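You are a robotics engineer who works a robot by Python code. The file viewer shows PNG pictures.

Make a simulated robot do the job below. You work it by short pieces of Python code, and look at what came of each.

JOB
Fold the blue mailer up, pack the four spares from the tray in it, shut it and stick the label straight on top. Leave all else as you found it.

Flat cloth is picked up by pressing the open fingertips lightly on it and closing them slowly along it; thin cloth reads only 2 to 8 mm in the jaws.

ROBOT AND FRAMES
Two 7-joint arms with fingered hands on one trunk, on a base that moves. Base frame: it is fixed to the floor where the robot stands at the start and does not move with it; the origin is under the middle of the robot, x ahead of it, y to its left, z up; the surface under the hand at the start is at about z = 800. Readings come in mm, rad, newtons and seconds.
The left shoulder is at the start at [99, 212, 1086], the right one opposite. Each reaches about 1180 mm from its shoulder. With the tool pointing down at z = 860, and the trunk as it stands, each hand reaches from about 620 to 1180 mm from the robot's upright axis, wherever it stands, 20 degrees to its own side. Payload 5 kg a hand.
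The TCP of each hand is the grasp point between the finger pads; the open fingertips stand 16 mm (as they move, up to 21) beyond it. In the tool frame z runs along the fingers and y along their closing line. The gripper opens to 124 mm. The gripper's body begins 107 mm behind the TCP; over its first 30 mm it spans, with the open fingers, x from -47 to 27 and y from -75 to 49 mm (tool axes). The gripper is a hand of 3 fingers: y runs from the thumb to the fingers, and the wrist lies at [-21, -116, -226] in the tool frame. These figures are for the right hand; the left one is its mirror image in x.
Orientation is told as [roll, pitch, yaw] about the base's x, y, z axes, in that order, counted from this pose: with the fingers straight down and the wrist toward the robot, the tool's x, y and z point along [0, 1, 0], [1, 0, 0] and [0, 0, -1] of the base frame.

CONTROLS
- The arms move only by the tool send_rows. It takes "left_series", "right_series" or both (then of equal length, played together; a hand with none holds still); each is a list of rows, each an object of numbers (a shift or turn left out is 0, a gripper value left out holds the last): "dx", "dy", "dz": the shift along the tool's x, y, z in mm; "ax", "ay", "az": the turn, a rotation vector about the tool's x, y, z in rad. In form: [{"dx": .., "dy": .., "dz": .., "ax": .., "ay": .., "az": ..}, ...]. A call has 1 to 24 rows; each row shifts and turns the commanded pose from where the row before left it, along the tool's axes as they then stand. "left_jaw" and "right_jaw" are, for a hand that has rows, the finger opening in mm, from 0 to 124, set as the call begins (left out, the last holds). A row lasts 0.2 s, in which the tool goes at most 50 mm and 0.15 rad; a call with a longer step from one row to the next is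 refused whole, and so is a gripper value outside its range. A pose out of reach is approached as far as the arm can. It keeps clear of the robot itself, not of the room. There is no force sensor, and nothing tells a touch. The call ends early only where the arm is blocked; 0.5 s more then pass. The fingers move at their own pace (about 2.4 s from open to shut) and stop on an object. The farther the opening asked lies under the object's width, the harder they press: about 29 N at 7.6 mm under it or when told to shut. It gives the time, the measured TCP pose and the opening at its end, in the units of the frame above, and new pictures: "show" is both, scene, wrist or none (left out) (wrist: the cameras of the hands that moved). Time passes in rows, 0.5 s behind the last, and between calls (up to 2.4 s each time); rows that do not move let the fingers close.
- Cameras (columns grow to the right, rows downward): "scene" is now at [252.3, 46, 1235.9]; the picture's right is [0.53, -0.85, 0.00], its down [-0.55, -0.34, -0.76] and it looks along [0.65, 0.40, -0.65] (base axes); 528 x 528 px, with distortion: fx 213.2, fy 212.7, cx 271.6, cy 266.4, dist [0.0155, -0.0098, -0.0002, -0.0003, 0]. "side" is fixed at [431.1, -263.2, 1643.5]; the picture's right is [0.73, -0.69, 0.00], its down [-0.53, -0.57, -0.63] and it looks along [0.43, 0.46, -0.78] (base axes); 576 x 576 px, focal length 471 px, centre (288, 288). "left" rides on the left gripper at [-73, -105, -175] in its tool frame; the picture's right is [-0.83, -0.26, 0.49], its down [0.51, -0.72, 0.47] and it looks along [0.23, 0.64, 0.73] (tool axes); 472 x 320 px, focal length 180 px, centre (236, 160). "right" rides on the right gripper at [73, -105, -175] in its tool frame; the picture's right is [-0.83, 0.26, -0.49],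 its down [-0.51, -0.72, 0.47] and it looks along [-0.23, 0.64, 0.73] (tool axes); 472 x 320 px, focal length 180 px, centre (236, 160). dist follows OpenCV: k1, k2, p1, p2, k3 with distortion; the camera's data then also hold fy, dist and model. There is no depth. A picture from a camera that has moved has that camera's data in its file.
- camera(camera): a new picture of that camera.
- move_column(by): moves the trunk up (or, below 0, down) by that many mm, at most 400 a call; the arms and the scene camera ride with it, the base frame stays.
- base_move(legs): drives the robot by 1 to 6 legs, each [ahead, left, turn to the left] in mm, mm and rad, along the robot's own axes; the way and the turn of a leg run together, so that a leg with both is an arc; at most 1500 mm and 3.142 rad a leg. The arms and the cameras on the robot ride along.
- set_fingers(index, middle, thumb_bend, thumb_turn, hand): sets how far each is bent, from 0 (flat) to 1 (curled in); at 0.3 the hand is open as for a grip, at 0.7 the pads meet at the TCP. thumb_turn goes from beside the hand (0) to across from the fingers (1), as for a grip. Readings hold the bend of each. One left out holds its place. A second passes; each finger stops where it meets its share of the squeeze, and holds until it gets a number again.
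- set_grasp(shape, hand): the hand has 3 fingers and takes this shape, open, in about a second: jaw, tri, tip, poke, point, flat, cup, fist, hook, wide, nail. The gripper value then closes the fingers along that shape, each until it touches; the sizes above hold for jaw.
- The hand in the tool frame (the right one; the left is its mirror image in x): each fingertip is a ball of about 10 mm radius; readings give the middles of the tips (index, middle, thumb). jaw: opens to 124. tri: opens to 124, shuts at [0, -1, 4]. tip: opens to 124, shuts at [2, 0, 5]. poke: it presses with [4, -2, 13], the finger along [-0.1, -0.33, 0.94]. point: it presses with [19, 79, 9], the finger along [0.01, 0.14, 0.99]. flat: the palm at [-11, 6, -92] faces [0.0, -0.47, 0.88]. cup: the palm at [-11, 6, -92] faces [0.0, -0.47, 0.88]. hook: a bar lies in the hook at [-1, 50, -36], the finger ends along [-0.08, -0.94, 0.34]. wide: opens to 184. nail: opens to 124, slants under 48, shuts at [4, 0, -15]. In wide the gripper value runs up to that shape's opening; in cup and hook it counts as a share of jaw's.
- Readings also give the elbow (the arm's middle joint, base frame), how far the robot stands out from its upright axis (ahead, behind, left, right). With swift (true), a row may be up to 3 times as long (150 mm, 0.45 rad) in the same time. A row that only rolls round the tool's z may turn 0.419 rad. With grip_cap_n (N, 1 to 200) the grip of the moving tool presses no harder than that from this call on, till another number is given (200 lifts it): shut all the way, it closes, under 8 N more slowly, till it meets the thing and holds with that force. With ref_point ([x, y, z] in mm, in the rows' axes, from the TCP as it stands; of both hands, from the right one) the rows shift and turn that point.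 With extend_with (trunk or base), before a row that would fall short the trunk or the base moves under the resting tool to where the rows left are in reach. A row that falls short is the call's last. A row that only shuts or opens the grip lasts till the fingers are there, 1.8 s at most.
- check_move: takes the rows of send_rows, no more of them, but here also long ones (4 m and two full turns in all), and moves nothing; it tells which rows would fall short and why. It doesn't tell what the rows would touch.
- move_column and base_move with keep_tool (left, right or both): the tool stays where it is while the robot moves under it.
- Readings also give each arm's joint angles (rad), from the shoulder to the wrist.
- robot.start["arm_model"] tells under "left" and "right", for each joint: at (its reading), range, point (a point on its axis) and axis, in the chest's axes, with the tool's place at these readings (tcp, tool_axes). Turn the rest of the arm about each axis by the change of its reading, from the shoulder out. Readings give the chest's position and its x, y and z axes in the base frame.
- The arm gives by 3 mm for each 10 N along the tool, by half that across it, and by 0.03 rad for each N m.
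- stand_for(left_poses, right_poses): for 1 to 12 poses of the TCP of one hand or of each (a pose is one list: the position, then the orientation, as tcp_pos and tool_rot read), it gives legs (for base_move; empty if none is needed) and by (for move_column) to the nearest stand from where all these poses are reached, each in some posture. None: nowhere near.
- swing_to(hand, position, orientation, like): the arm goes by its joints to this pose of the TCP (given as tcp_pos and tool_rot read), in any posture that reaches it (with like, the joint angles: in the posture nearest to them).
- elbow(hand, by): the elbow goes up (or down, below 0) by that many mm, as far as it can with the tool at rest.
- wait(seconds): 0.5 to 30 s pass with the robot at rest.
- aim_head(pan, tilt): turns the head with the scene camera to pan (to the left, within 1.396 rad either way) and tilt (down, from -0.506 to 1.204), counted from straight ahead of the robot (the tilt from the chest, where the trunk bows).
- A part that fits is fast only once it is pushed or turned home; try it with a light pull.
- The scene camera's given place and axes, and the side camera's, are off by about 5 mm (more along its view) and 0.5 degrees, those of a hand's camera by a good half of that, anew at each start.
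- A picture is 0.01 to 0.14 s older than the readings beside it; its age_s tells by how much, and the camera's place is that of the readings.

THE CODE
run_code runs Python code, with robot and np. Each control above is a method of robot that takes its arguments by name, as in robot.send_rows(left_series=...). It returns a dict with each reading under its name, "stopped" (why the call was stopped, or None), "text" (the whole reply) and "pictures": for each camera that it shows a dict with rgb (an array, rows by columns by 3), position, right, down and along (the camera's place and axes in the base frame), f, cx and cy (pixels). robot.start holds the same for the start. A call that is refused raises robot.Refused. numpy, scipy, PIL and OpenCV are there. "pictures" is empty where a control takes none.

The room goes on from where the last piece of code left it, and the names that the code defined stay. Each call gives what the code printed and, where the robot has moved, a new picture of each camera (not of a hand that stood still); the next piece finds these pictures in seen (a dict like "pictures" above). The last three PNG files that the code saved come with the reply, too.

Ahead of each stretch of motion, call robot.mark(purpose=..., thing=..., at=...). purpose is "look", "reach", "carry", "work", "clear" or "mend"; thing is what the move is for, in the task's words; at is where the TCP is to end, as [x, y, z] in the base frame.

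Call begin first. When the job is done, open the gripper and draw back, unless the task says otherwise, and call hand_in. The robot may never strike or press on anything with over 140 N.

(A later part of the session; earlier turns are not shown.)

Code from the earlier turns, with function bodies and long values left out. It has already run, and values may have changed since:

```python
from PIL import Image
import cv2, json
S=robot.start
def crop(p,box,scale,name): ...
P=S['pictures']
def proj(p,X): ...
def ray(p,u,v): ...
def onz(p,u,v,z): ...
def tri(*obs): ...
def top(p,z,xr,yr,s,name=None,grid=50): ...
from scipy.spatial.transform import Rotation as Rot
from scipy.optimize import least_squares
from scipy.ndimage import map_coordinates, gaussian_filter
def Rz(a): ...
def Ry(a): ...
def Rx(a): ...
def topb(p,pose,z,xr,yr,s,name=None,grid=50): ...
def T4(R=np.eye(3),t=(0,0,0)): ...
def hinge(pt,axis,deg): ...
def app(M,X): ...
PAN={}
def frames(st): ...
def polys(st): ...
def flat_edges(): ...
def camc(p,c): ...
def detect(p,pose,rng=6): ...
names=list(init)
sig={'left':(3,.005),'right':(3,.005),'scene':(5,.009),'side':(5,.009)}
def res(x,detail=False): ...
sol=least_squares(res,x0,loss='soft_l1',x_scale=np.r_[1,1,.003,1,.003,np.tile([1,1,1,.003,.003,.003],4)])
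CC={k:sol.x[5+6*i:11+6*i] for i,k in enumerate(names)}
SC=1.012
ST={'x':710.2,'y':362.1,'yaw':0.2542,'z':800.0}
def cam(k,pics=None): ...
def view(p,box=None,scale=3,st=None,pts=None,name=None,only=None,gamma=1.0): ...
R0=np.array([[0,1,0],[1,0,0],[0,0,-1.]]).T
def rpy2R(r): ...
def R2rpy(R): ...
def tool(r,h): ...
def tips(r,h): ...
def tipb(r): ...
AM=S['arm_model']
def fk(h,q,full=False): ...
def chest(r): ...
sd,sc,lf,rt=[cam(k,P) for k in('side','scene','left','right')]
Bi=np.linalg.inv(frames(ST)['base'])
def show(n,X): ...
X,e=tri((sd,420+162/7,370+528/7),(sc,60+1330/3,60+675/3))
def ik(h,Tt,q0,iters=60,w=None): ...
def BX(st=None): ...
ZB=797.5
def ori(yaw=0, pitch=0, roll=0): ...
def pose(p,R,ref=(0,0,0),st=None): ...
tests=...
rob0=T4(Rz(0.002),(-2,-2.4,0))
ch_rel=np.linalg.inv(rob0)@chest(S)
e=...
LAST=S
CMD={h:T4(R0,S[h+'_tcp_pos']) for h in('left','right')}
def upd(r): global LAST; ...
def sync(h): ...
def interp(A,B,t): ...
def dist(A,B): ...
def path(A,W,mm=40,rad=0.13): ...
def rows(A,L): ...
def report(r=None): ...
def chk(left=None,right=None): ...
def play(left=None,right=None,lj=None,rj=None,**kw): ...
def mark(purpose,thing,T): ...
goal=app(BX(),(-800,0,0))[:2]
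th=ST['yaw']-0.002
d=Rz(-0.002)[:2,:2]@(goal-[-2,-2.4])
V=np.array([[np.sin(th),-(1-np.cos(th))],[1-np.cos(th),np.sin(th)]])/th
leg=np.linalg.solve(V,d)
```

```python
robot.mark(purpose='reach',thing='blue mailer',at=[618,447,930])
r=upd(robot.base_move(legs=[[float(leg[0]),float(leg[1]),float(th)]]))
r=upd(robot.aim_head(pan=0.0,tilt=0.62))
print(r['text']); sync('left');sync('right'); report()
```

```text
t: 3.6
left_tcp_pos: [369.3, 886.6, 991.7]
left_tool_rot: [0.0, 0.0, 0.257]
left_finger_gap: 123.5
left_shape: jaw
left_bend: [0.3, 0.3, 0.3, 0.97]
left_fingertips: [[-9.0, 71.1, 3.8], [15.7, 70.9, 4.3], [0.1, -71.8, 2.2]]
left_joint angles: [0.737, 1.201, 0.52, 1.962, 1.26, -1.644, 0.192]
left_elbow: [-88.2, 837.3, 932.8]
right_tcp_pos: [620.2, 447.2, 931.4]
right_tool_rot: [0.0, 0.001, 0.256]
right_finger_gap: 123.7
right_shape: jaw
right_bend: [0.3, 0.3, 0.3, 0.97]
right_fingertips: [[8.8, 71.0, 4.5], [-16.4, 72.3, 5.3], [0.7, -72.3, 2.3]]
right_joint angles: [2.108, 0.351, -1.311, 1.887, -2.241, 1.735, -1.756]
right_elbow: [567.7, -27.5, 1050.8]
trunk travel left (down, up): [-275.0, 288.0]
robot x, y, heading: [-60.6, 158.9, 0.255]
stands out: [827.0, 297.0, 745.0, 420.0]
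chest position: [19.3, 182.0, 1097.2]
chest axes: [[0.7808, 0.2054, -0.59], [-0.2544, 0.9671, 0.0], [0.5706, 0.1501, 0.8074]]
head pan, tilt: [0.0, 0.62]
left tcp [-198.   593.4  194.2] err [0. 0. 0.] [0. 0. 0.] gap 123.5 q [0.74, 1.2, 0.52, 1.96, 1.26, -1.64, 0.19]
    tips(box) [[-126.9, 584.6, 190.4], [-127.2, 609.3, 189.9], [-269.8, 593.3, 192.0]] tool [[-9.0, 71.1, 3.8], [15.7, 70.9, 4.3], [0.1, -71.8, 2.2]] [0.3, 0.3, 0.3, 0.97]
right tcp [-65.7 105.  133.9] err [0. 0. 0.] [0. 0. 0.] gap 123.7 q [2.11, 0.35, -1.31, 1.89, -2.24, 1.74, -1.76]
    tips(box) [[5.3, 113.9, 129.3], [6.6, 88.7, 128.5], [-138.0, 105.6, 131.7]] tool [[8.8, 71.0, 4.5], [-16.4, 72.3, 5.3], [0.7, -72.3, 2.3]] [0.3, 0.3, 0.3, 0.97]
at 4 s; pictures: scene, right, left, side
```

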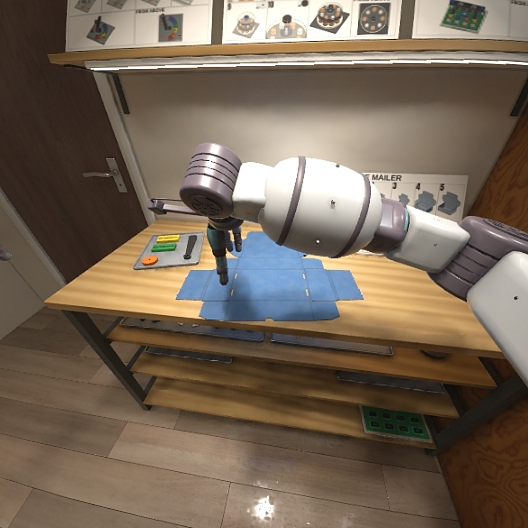

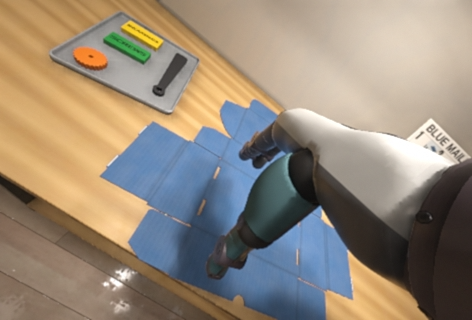

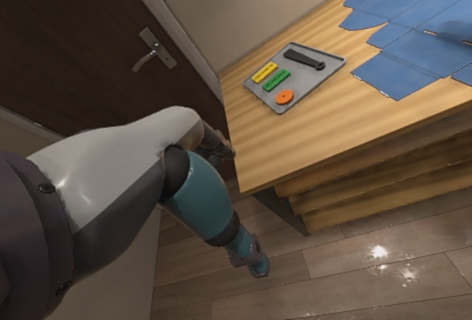

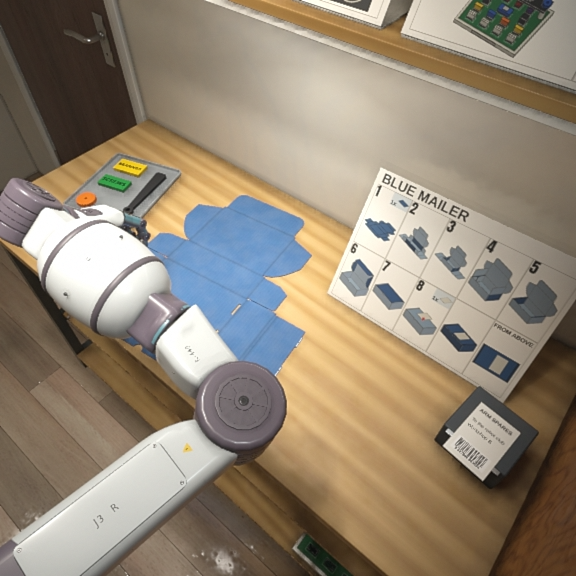

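```python
P2={k:dict(v) for k,v in seen.items()}
def detect2(p,k):
    # detection with corrected camera, in the unscaled flat model
    q=camc(p,CC[k]); out=[]
    im=p['rgb'].astype(float); M=T4(Rz(ST['yaw'])*SC,(ST['x'],ST['y'],800)); rng=4
    from scipy.ndimage import spline_filter
    co=[spline_filter(im[...,c]) for c in range(3)]
    for kind,a,b in flat_edges():
        a=np.array([*a,0.]);b=np.array([*b,0.]);L=np.linalg.norm(b-a);d=(b-a)/L;n=np.array([-d[1],d[0],0]);ns=max(1,int(L/30))
        for i in range(ns):
            ts=np.linspace(i*L/ns,(i+1)*L/ns,25); os_=np.arange(-rng-3,rng+3.01,0.25)
            G=a+ts[:,None,None]*d+os_[None,:,None]*n; uv=proj(q,app(M,G))-0.5
            if uv.min()<2 or uv[...,0].max()>im.shape[1]-3 or uv[...,1].max()>im.shape[0]-3: continue
            pr=np.stack([map_coordinates(co[c],[uv[...,1],uv[...,0]],order=3,prefilter=False) for c in range(3)],-1)
            bl=(pr[...,2]-pr[...,0]); m=pr.mean(0); blm=bl.mean(0)
            if kind=='c':
                if bl.min()<20: continue
                g=gaussian_filter(m.sum(1),2)-gaussian_filter(m.sum(1),14); j=12+np.argmin(g[12:-12])
                if g[j]>-4: continue
            else:
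                e0,e1=bl[:,0],bl[:,-1]
                if not((e0.min()>20 and e1.max()<-40) or (e1.min()>20 and e0.max()<-40)): continue
                g=np.abs(np.gradient(gaussian_filter(blm,2))); j=12+np.argmax(g[12:-12])
            c=a+ts.mean()*d; out.append((c,n,proj(q,app(M,c+os_[j]*n)),kind,os_[j]))
    return out
OBS=[(k,PP[k],detect2(PP[k],k)) for PP in(P,P2) for k in names]
def res2(x,detail=False):
    r=[];Mi=np.linalg.inv(T4(Rz(x[2]),(x[0],x[1],x[3])));dd=[]
    for k,p,D in OBS:
        i=names.index(k);q=camc(p,x[5+6*i:11+6*i])
        rr=[(app(Mi,onz(q,uv[0],uv[1],x[3]))-cc*x[4])@n for cc,n,uv,kind,o in D]; dd.append((k,len(rr),np.round(np.sqrt(np.mean(np.square(rr))),2))); r+=rr
    for i,k in enumerate(names):
        c=x[5+6*i:11+6*i]; r+=list(c[:3]/sig[k][0]*1.5)+list(c[3:]/sig[k][1]*1.5)
    r.append((x[3]-802)/4); r.append((x[4]-1)/0.02)
    return dd if detail else np.array(r)
sol2=least_squares(res2,sol.x,loss='soft_l1',x_scale=np.r_[1,1,.003,1,.003,np.tile([1,1,1,.003,.003,.003],4)])
print(np.round(sol2.x[:5],4),res2(sol2.x,True))
for i,k in enumerate(names): print(k,np.round(sol2.x[5+6*i:11+6*i],4))
C=chest(LAST); Bi=np.linalg.inv(BX())
Tg=pose((-150,-90,120),ori(0,10))
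qs=np.array(LAST['right_joint angles'])
for q0 in([1.9,0.8,-1.3,2.2,0.7,-1.5,1.5],[1.5,0.8,-0.9,2.2,1.0,-1.5,1.2]):
    qg,e,m=ik('right',np.linalg.inv(C)@Tg,q0); print(np.round(qg,2),e,m)
    for t in np.linspace(0,1,9):
        T,pts,ax=fk('right',qs+(qg-qs)*t,True); M=Bi@C
        print(np.round((M@T)[:3,3]),np.round(app(M,pts[5])),np.round(app(M,pts[3])))
```

```text
[7.088433e+02 3.613582e+02 2.533000e-01 8.005020e+02 1.011900e+00] [('left', 59, np.float64(0.44)), ('right', 43, np.float64(0.43)), ('scene', 58, np.float64(0.61)), ('side', 53, np.float64(0.48)), ('left', 17, np.float64(0.74)), ('right', 31, np.float64(0.55)), ('scene', 47, np.float64(0.78)), ('side', 41, np.float64(0.52))]
left [ 1.0296e+00 -9.7550e-01 -2.5500e+00  5.2000e-03 -1.3000e-03  2.7000e-03]
right [-0.0861  1.2599 -0.9913  0.0014 -0.007   0.0013]
scene [ 4.3684e+00 -1.5472e+00  6.7212e+00 -2.2000e-03  4.2000e-03  5.0000e-04]
side [-3.3205e+00  1.0123e+00 -9.3000e-03  4.0000e-04  1.0600e-02 -2.0000e-04]
[ 2.31  0.86 -1.59  2.38  0.84 -1.53  1.55] 1.0464190285472366e-15 0.12884044442963516
[-66. 106. 134.] [-182.   84.  360.] [-237. -343.  254.]
[-154.  194.  143.] [-193.   59.  356.] [-245. -372.  265.]
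[-230.  246.  214.] [-205.   33.  351.] [-256. -400.  275.]
[-245.  258.  308.] [-218.    8.  346.] [-268. -428.  285.]
[-198.  234.  369.] [-232.  -17.  342.] [-283. -454.  294.]
[-127.  181.  363.] [-248.  -41.  337.] [-299. -480.  303.]
[-80. 106. 297.] [-265.  -66.  332.] [-318. -505.  310.]
[-86.  14. 203.] [-283.  -89.  327.] [-338. -529.  317.]
[-150.  -90.  120.] [-303. -111.  322.] [-359. -551.  322.]
[ 2.26  0.86 -1.55  2.38  0.83 -1.55  1.53] 1.0526849623076699e-15 0.12884200212431285
[-66. 106. 134.] [-182.   84.  360.] [-237. -343.  254.]
[-154.  195.  144.] [-192.   58.  355.] [-245. -372.  263.]
[-230.  248.  217.] [-204.   33.  351.] [-256. -400.  271.]
[-244.  258.  314.] [-217.    7.  346.] [-269. -428.  279.]
[-195.  232.  375.] [-232.  -18.  341.] [-283. -454.  287.]
[-123.  177.  369.] [-248.  -42.  337.] [-299. -480.  294.]
[-77. 102. 301.] [-265.  -66.  332.] [-317. -505.  300.]
[-84.  12. 205.] [-283.  -89.  327.] [-337. -529.  305.]
[-150.  -90.  120.] [-303. -111.  322.] [-358. -551.  310.]
at 4 s; pictures: none, as the robot has not moved
```

```python
CC={k:sol2.x[5+6*i:11+6*i] for i,k in enumerate(names)}
ST.update(x=sol2.x[0],y=sol2.x[1],yaw=sol2.x[2],z=800.3)
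ZB=798.0
Tg=pose((-130,-85,120),ori(0,10))
qg,e,m=ik('right',np.linalg.inv(chest(LAST))@Tg,[1.9,0.8,-1.3,2.2,0.7,-1.5,1.5]); print(qg,m)
mark('reach','front wall of the blue mailer',Tg)
try:
    r=upd(robot.swing_to(hand='right',position=[float(x) for x in Tg[:3,3]],orientation=[float(x) for x in R2rpy(Tg[:3,:3])],like=[float(x) for x in qg]))
    CMD['right']=Tg; print(r['text']); report()
except robot.Refused as ex: print('refused',ex)
```

```text
[ 2.27559704  0.84255578 -1.56031363  2.33802358  0.83296363 -1.52803934
  1.51315769] 0.17524641903898708
t: 9.6
left_tcp_pos: [369.3, 886.6, 991.7]
left_tool_rot: [0.0, 0.0, 0.257]
left_finger_gap: 123.5
left_shape: jaw
left_bend: [0.3, 0.3, 0.3, 0.97]
left_fingertips: [[-9.0, 71.1, 3.8], [15.7, 70.9, 4.3], [0.1, -71.8, 2.2]]
left_joint angles: [0.738, 1.203, 0.52, 1.962, 1.262, -1.646, 0.192]
left_elbow: [-88.9, 842.4, 934.5]
right_tcp_pos: [603.6, 246.5, 917.0]
right_tool_rot: [0.001, -0.178, 0.258]
right_finger_gap: 123.8
right_shape: jaw
right_bend: [0.3, 0.3, 0.3, 0.97]
right_fingertips: [[8.8, 71.0, 4.5], [-16.4, 72.3, 5.3], [0.7, -72.3, 2.3]]
right_joint angles: [2.278, 0.841, -1.56, 2.34, 0.829, -1.529, 1.515]
right_elbow: [508.7, -252.7, 1112.5]
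trunk travel left (down, up): [-275.0, 288.0]
robot x, y, heading: [-60.6, 159.0, 0.255]
stands out: [754.0, 297.0, 746.0, 621.0]
chest position: [19.9, 182.7, 1097.4]
chest axes: [[0.7803, 0.2053, -0.5908], [-0.2544, 0.9671, 0.0], [0.5713, 0.1503, 0.8069]]
head pan, tilt: [0.0, 0.62]
left tcp [-197.1  593.6  193.7] err [0. 0. 0.] [0. 0. 0.] gap 123.5 q [0.74, 1.2, 0.52, 1.96, 1.26, -1.65, 0.19]
    tips(box) [[-125.9, 584.8, 189.9], [-126.2, 609.5, 189.4], [-268.9, 593.4, 191.5]] tool [[-9.0, 71.1, 3.8], [15.7, 70.9, 4.3], [0.1, -71.8, 2.2]] [0.3, 0.3, 0.3, 0.97]
right tcp [-130.7  -84.8  119. ] err [-0.7  0.2 -1. ] [ 0.001 -0.003  0.005] gap 123.8 q [2.28, 0.84, -1.56, 2.34, 0.83, -1.53, 1.52]
    tips(box) [[-60.0, -75.7, 127.2], [-58.5, -100.9, 126.6], [-201.4, -84.4, 103.9]] tool [[8.8, 71.0, 4.5], [-16.4, 72.3, 5.3], [0.7, -72.3, 2.3]] [0.3, 0.3, 0.3, 0.97]
at 10 s; pictures: scene, right, side
```

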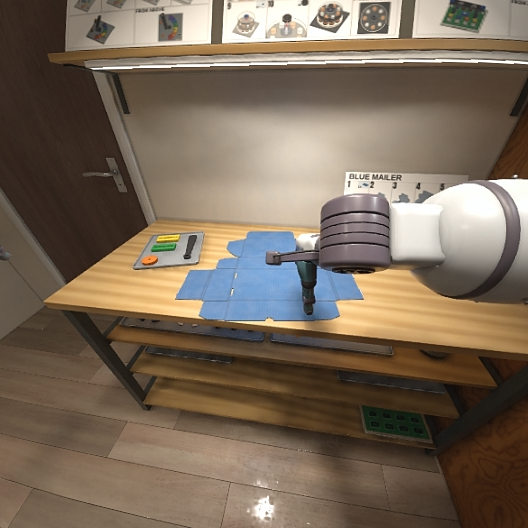

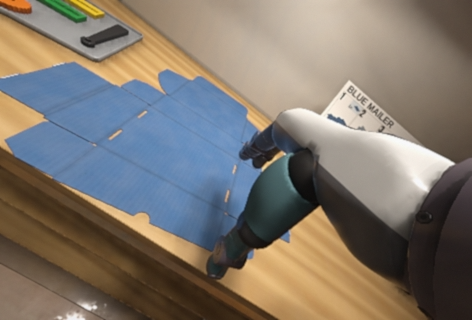

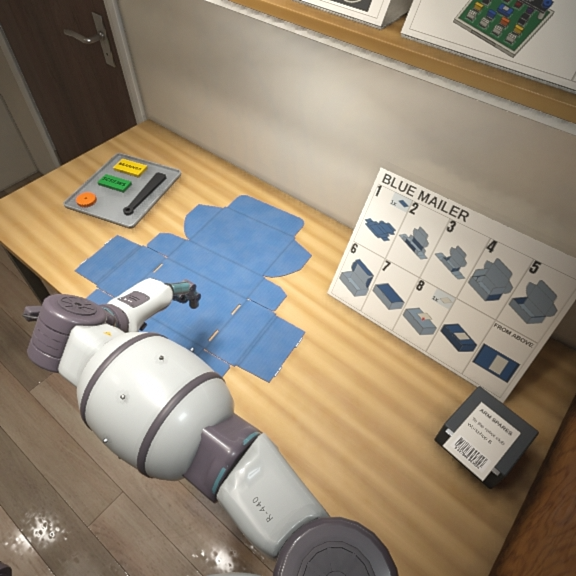

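```python
r=upd(robot.set_grasp(shape='nail',hand='right')); print(r['right_fingertips'],r['right_bend'],r['right_finger_gap'])
HL=pose((0,50,32),ori(-90))
L=path(CMD['left'],[pose((-20,120,90),ori(-82)),HL],45,0.14)
Rr=path(CMD['right'],[pose((-135,-85,35),ori(0,10))],45,0.14)
Rr=[interp(CMD['right'],Rr[-1],(i+1)/len(L)) for i in range(len(L))]
chk(L,Rr)
mark('reach','floor of the blue mailer, to hold it',HL)
play(L,Rr,lj=70,rj=46); report()
```

```text
[[1.3, 66.9, 3.2], [-12.8, -2.9, -51.1], [0.7, -72.3, 2.3]] [0.32, 0.9, 0.3, 0.97] 119.2
every row is in reach
left fingertips at the last pose, as now bent (base frame): [[706.0, 338.0, 825.0], [730.0, 344.0, 824.0], [679.0, 479.0, 827.0]]
right fingertips at the last pose, as now bent (base frame): [[664.0, 263.0, 841.0], [591.0, 230.0, 883.0], [531.0, 228.0, 819.0]]
left tcp [ 0.1 49.7 32.1] err [ 0.1 -0.3  0.1] [0.003 0.    0.002] gap 69.2 q [1.62, 0.43, -0.68, 1.51, 1.42, -1.62, -0.76]
    tips(box) [[-7.9, 5.4, 27.5], [15.0, 4.8, 27.6], [0.7, 95.0, 28.2]] tool [[-8.1, 44.3, 4.5], [14.8, 44.9, 4.4], [0.7, -45.3, 4.0]] [0.47, 0.47, 0.48, 1.0]
right tcp [-134.2  -84.6   37. ] err [0.8 0.4 2. ] [-0.001 -0.003  0.004] gap 45.9 q [2.16, 0.84, -1.66, 2.34, 0.64, -1.48, 1.58]
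    tips(box) [[-104.3, -80.7, 57.6], [-148.5, -96.0, 91.9], [-171.7, -82.1, 47.8]] tool [[3.8, 33.1, -15.0], [-11.4, -4.4, -56.6], [2.7, -34.9, -17.3]] [0.65, 0.93, 0.45, 1.0]
at 14 s; pictures: scene, right, left, side
```

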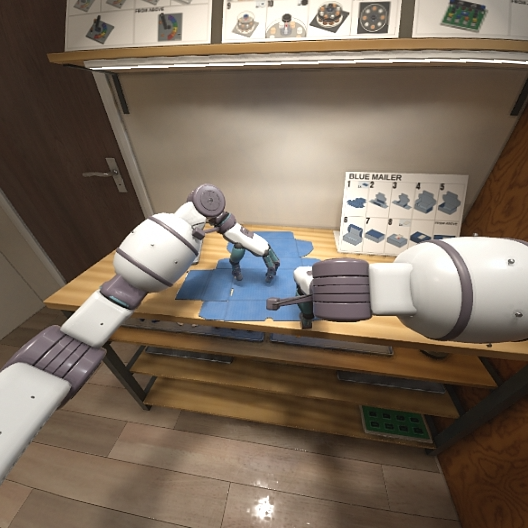

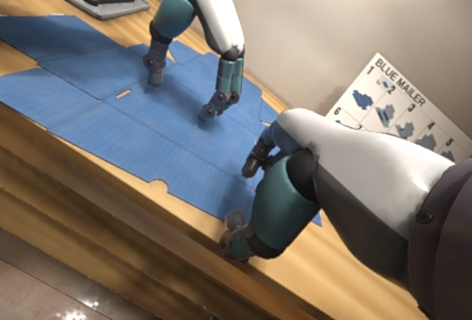

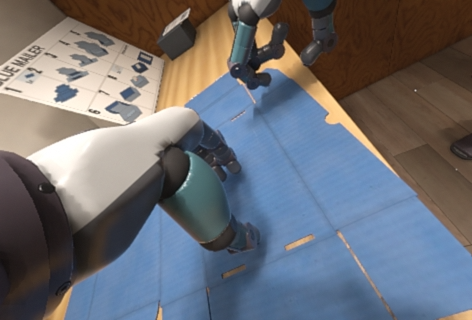

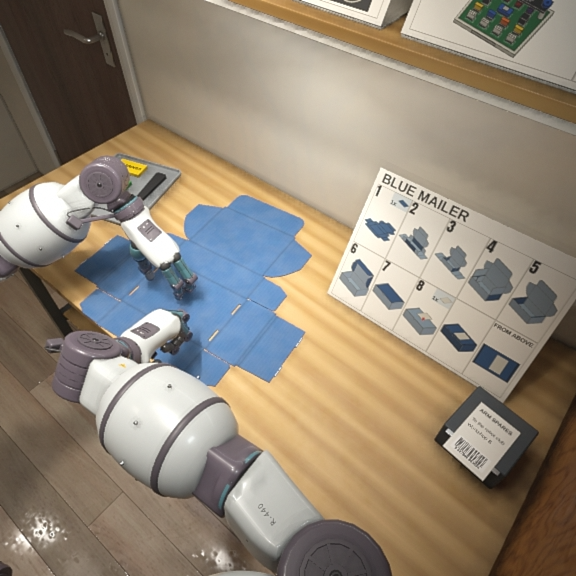

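```python
view(cam('left'),(215,0,355,110),9,None,tipb(LAST),'a.png',gamma=0.6)
view(cam('right'),(190,120,310,280),8,ST,tipb(LAST),'b.png',gamma=0.6)
view(cam('left'),None,3,ST,tipb(LAST),'c.png');
```

```text
at 14 s; pictures: a.png, b.png, c.png
```

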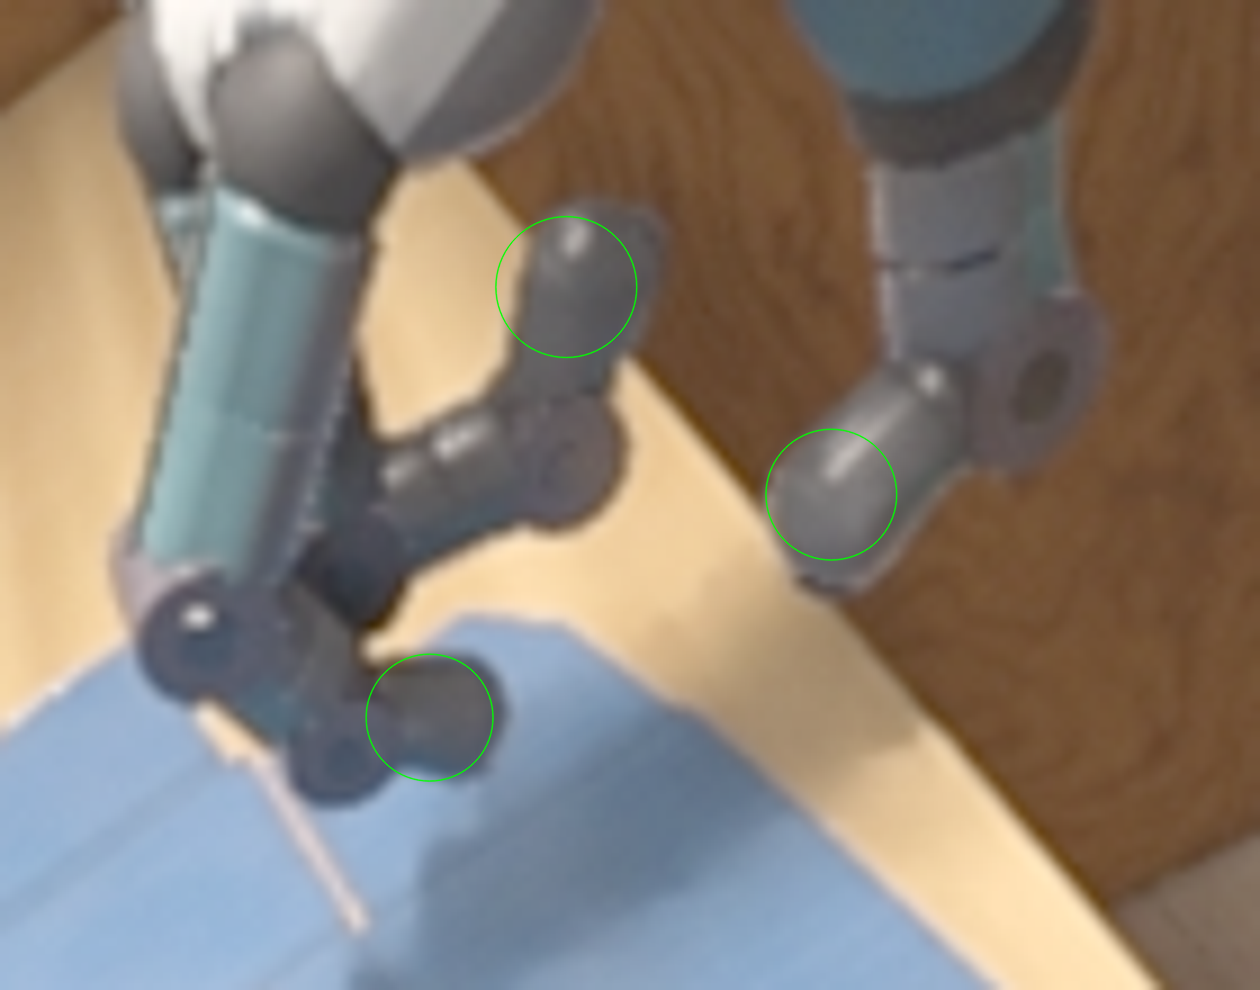

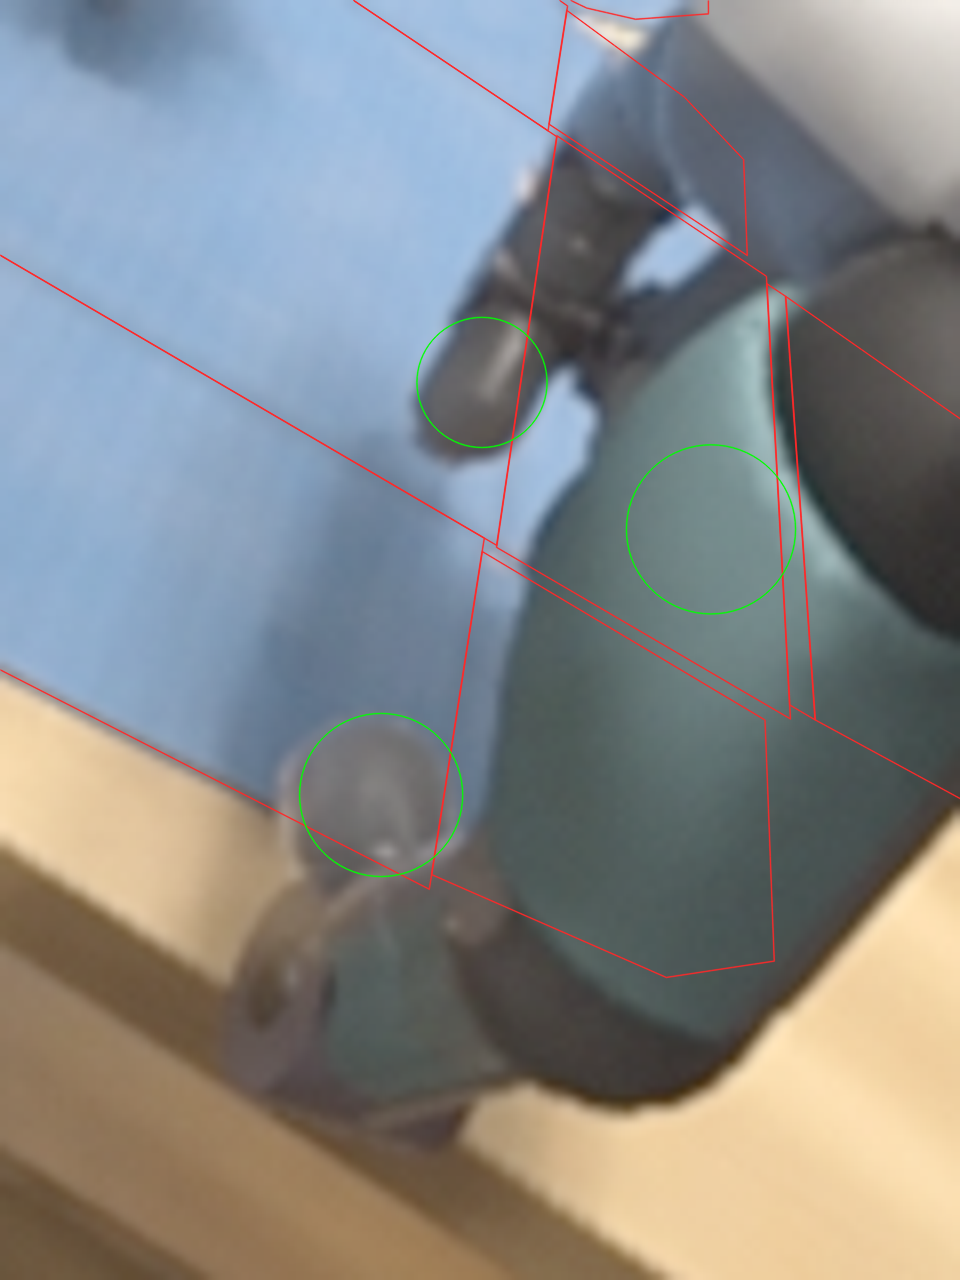

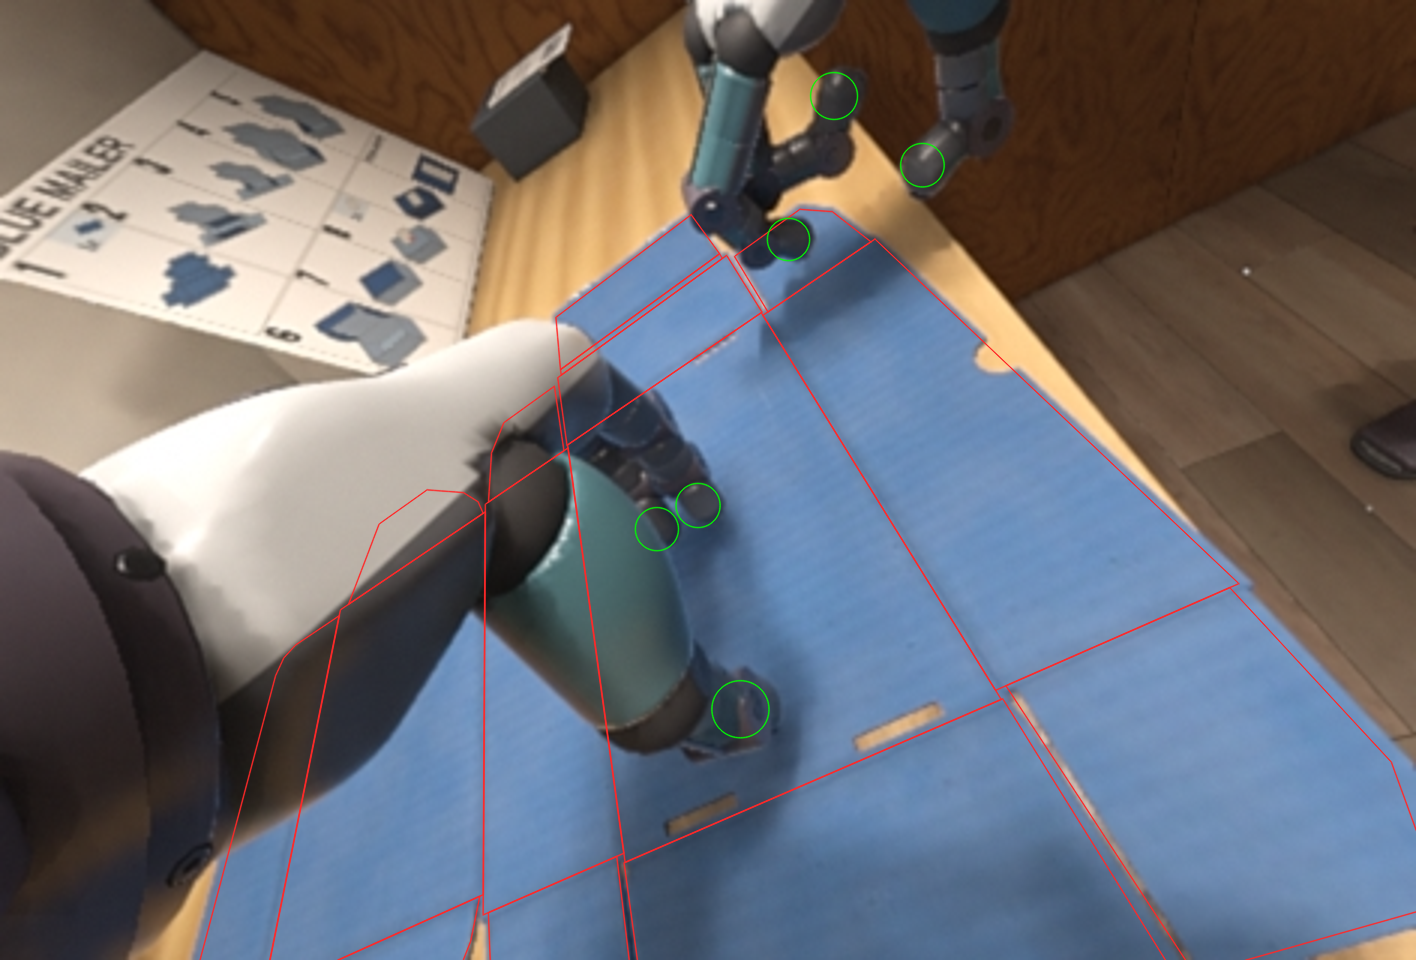

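```python
def planeview(p,O,ex,ey,xr,yr,s,name=None,gamma=1,grid=10):
    xs=xr[0]+(np.arange(int((xr[1]-xr[0])*s))+.5)/s; ys=yr[1]-(np.arange(int((yr[1]-yr[0])*s))+.5)/s
    X,Y=np.meshgrid(xs,ys); W=app(BX(),np.array(O,float)+X[...,None]*np.array(ex,float)+Y[...,None]*np.array(ey,float))
    uv=(proj(p,W)-0.5).astype(np.float32); rgb=(255*(p['rgb']/255.)**gamma).astype(np.uint8)
    im=cv2.remap(rgb,uv[...,0],uv[...,1],cv2.INTER_CUBIC)
    for x in range(int(np.ceil(xr[0]/grid))*grid,int(xr[1])+1,grid):
        c=int((x-xr[0])*s); cv2.putText(im,str(x),(c-12,12),0,0.4,(255,0,0),1)
        for y in range(int(np.ceil(yr[0]/grid))*grid,int(yr[1])+1,grid):
            r_=int((yr[1]-y)*s); cv2.drawMarker(im,(c,r_),(255,0,0),cv2.MARKER_CROSS,5,1); cv2.putText(im,str(y),(2,r_+4),0,0.4,(255,0,0),1)
    if name: Image.fromarray(im).save(name)
    return im
planeview(cam('left'),(0,-82,0),(1,0,0),(0,0,1),(-220,-60),(10,130),8,'a.png',0.6)
HL=pose((0,50,15),ori(-90))
mark('work','floor of the blue mailer, held down',HL)
play(path(CMD['left'],[pose((0,50,22),ori(-90)),HL],5)); report()
```

```text
left tcp [-0.1 51.  21.7] err [-0.1  1.   6.7] [-0.002 -0.004  0.004] gap 69.2 q [1.61, 0.43, -0.68, 1.51, 1.41, -1.6, -0.78]
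    tips(box) [[-8.0, 6.6, 17.3], [15.0, 6.1, 17.4], [0.4, 96.3, 17.6]] tool [[-8.1, 44.3, 4.5], [14.8, 44.9, 4.4], [0.7, -45.3, 4.0]] [0.47, 0.47, 0.48, 1.0]
right tcp [-134.2  -83.5   36.5] err [0.8 1.5 1.5] [-0.002 -0.006  0.003] gap 45.9 q [2.16, 0.84, -1.66, 2.34, 0.64, -1.48, 1.58]
    tips(box) [[-104.3, -79.6, 57.2], [-148.6, -94.8, 91.4], [-171.6, -80.9, 47.2]] tool [[3.8, 33.1, -15.0], [-11.4, -4.4, -56.6], [2.7, -34.9, -17.3]] [0.65, 0.93, 0.45, 1.0]
at 15 s; pictures: scene, left, side, a.png
```

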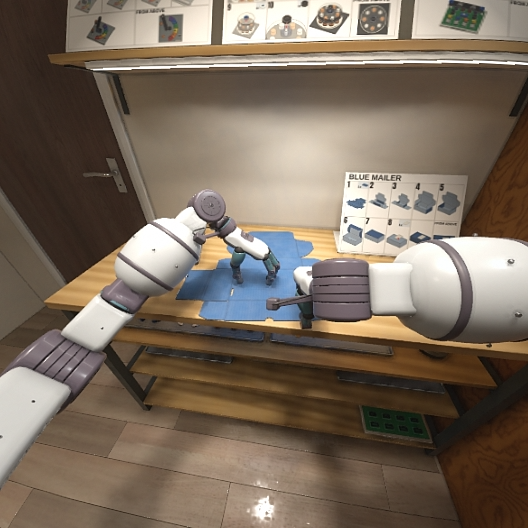

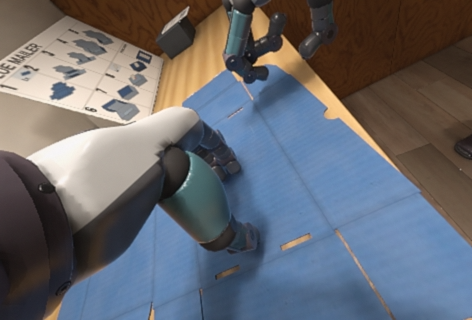

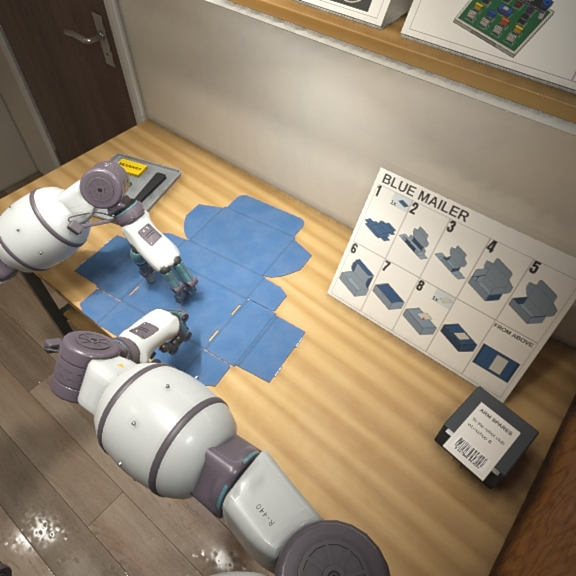

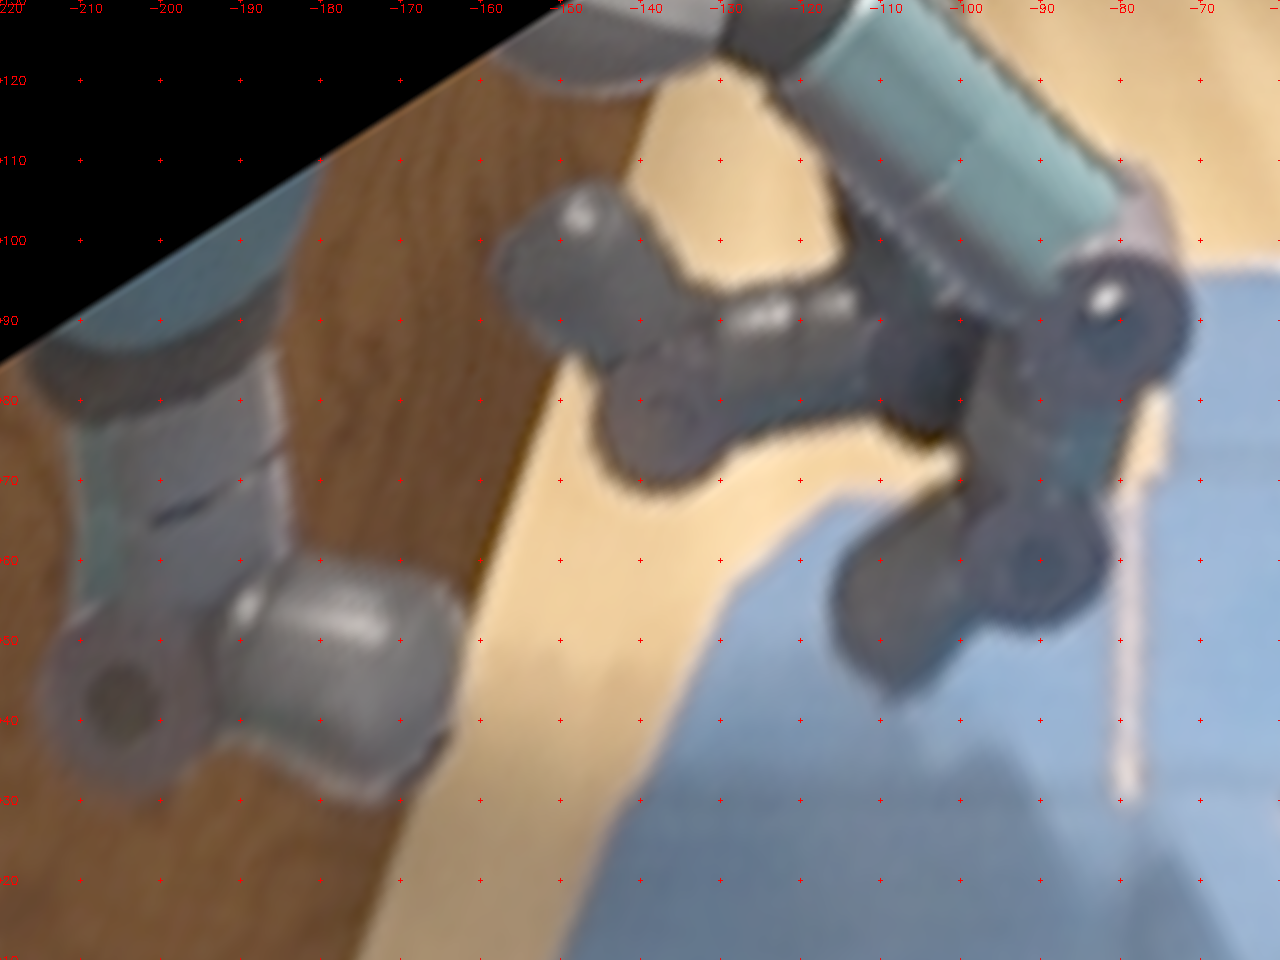

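```python
def snap(ks=('scene','side','left','right')):
    out={}
    for k in ks:
        r=robot.camera(camera=k); out[k]=r['pictures'][k]
    return out
P3=snap()
OBS+= [(k,P3[k],detect2(P3[k],k)) for k in names]
def res3(x):
    r=res2(x); r[-2]=(x[3]-803)/0.15; return r
sol3=least_squares(res3,sol2.x,loss='soft_l1',x_scale=np.r_[1,1,.003,1,.003,np.tile([1,1,1,.003,.003,.003],4)])
print(np.round(sol3.x[:5],4),[(a,b,float(c)) for a,b,c in res2(sol3.x,True)])
for i,k in enumerate(names): print(k,np.round(sol3.x[5+6*i:11+6*i],4))
CC={k:sol3.x[5+6*i:11+6*i] for i,k in enumerate(names)}
f_=sol3.x[4]/SC; SC=sol3.x[4]
for k,(par,pt,ax,poly) in list(PAN.items()):
    PAN[k]=(par,None if pt is None else tuple(np.array(pt)*f_),ax,[(x*f_,y*f_) for x,y in poly])
ST.update(x=sol3.x[0],y=sol3.x[1],yaw=sol3.x[2],z=803.0); ZB=800.0
view(cam('left',P3),None,3,ST,tipb(LAST),'a.png'); view(cam('right',P3),None,3,ST,tipb(LAST),'b.png'); report()
```

```text
[7.090010e+02 3.630107e+02 2.547000e-01 8.029215e+02 1.014000e+00] [('left', 59, 0.56), ('right', 43, 0.61), ('scene', 58, 0.64), ('side', 53, 0.48), ('left', 17, 0.97), ('right', 31, 0.72), ('scene', 47, 0.82), ('side', 41, 0.51), ('left', 23, 1.04), ('right', 30, 0.89), ('scene', 21, 0.55), ('side', 51, 0.55)]
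left [-1.7471e+00  4.2560e-01 -3.1105e+00  7.7000e-03 -1.3000e-03  9.0000e-04]
right [ 1.2757e+00 -2.2079e+00 -3.6466e+00 -1.0000e-04 -9.4000e-03 -3.0000e-04]
scene [ 4.1103e+00 -3.8061e+00  4.7361e+00 -2.0000e-03  2.6000e-03 -0.0000e+00]
side [-3.5539e+00 -7.2310e-01 -2.3682e+00  1.3000e-03  1.0100e-02 -9.0000e-04]
left tcp [-0.6 49.4 19.7] err [-0.1  1.   6.7] [-0.002 -0.004  0.004] gap 69.2 q [1.61, 0.43, -0.68, 1.51, 1.41, -1.6, -0.78]
    tips(box) [[-8.5, 5.1, 15.3], [14.4, 4.6, 15.4], [0.0, 94.7, 15.6]] tool [[-8.1, 44.3, 4.5], [14.8, 44.9, 4.4], [0.7, -45.3, 4.0]] [0.47, 0.47, 0.48, 1.0]
right tcp [-134.8  -84.9   34.5] err [0.8 1.5 1.5] [-0.002 -0.006  0.003] gap 45.9 q [2.16, 0.84, -1.66, 2.34, 0.64, -1.48, 1.58]
    tips(box) [[-105.0, -81.0, 55.2], [-149.3, -96.2, 89.4], [-172.3, -82.2, 45.2]] tool [[3.8, 33.1, -15.0], [-11.4, -4.4, -56.6], [2.7, -34.9, -17.3]] [0.65, 0.93, 0.45, 1.0]
at 15 s; pictures: a.png, b.png
```

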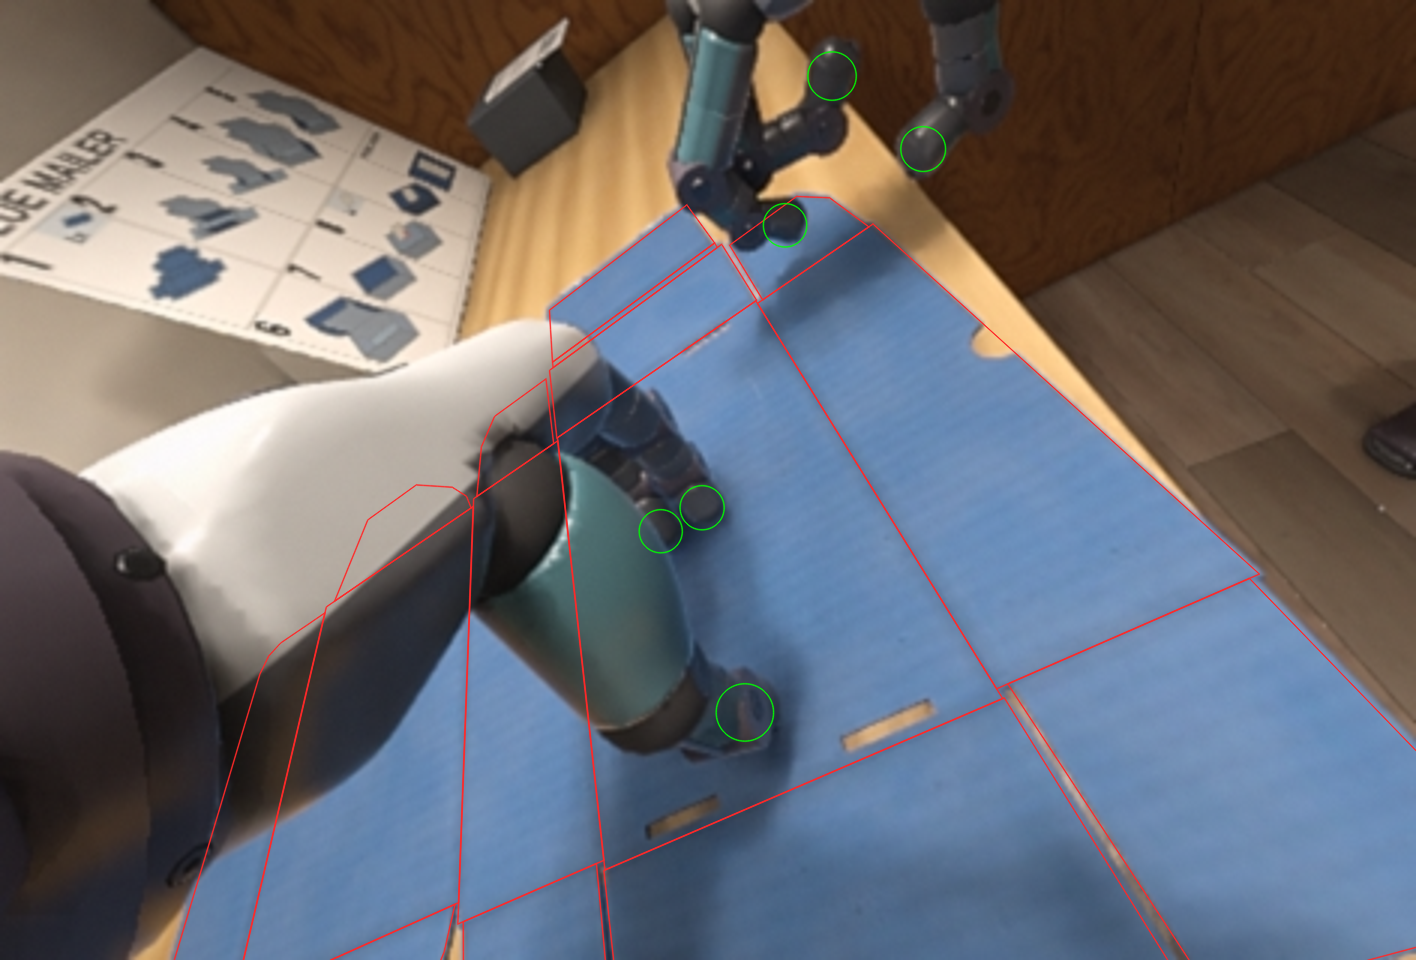

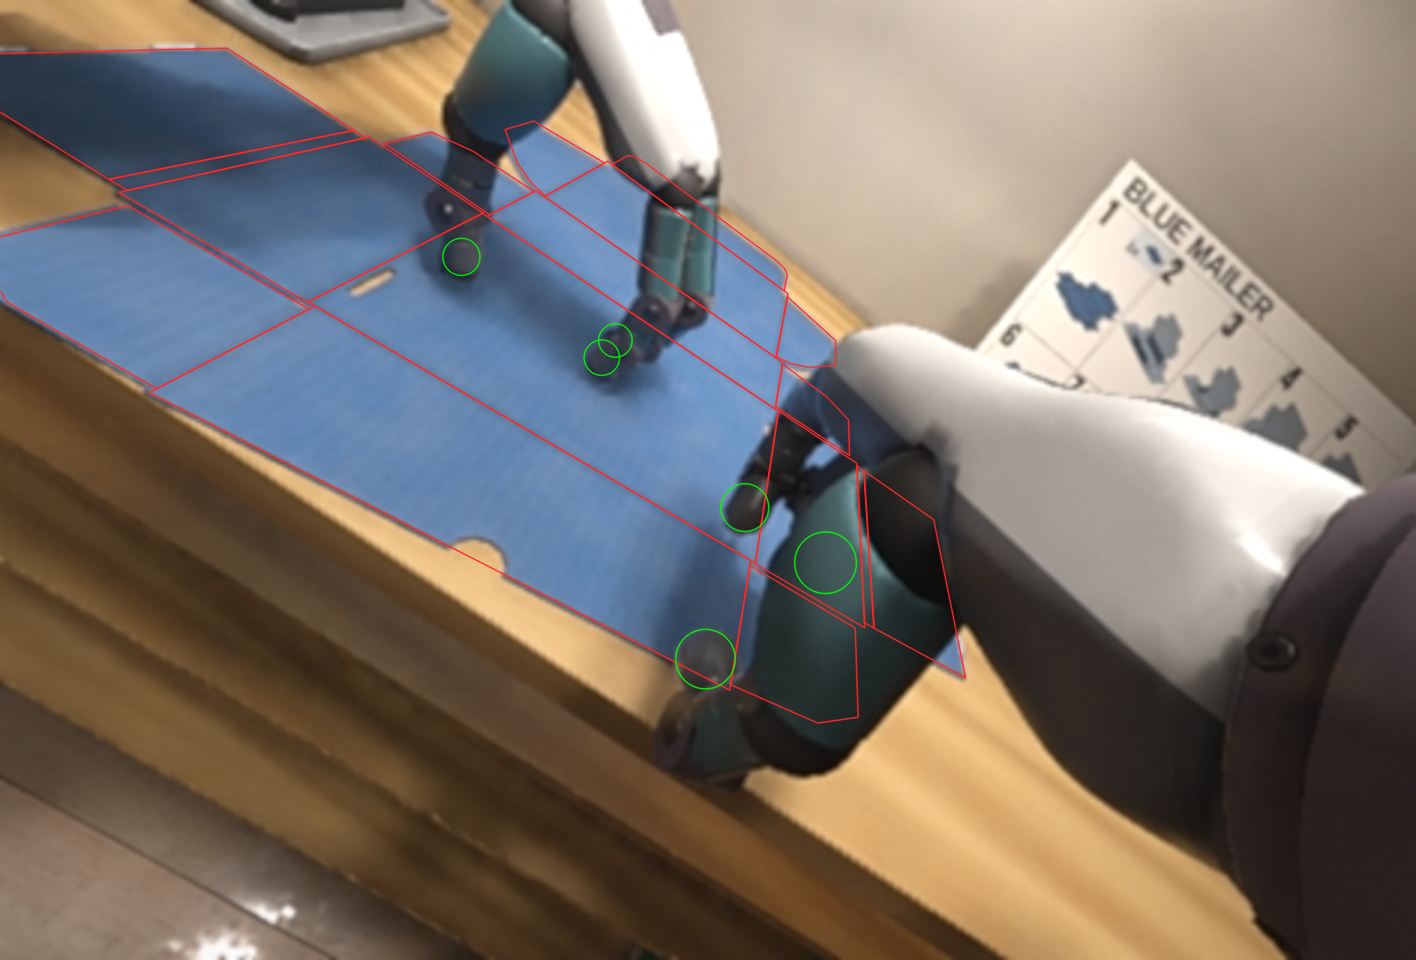

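```python
NT=np.array([2.7,-34.2,-4.0])
RF=ori(0,6)
T1=pose((-161,-80,-1.5),RF,NT)
mark('reach','edge of the front wall',T1)
play(None,path(CMD['right'],[pose((-163,-80,8),RF,NT)],15)+path(pose((-163,-80,8),RF,NT),[T1],5)); report()
def nailpos(h='right',nt=None): return np.round(app(np.linalg.inv(BX())@tool(LAST,h),NT if nt is None else nt),1)
print(nailpos())
def grab():
    global PX; PX=snap(); return PX
grab(); planeview(cam('left',PX),(0,-80,0),(1,0,0),(0,0,1),(-220,-60),(-20,90),8,'a.png',0.6);
```

```text
left tcp [-1.8 47.8 19.5] err [-1.3 -0.7  6.5] [-0.005 -0.003  0.001] gap 69.8 q [1.61, 0.43, -0.68, 1.51, 1.41, -1.61, -0.78]
    tips(box) [[-9.9, 3.5, 15.2], [13.8, 3.5, 14.3], [-1.1, 93.1, 15.3]] tool [[-8.1, 44.3, 4.5], [15.6, 44.3, 5.5], [0.7, -45.3, 4.0]] [0.47, 0.48, 0.48, 1.0]
right tcp [-128.5  -82.7   -0.8] err [-1.9 -0.   1.1] [-0.002 -0.006  0.001] gap 45.9 q [2.12, 0.82, -1.68, 2.28, 0.66, -1.44, 1.56]
    tips(box) [[-97.3, -78.8, 17.8], [-139.1, -94.0, 55.0], [-165.1, -80.0, 12.5]] tool [[3.8, 33.1, -15.0], [-11.4, -4.4, -56.6], [2.7, -34.9, -17.3]] [0.65, 0.93, 0.45, 1.0]
[-162.9  -80.    -0.6]
at 17 s; pictures: scene, right, side, a.png
```

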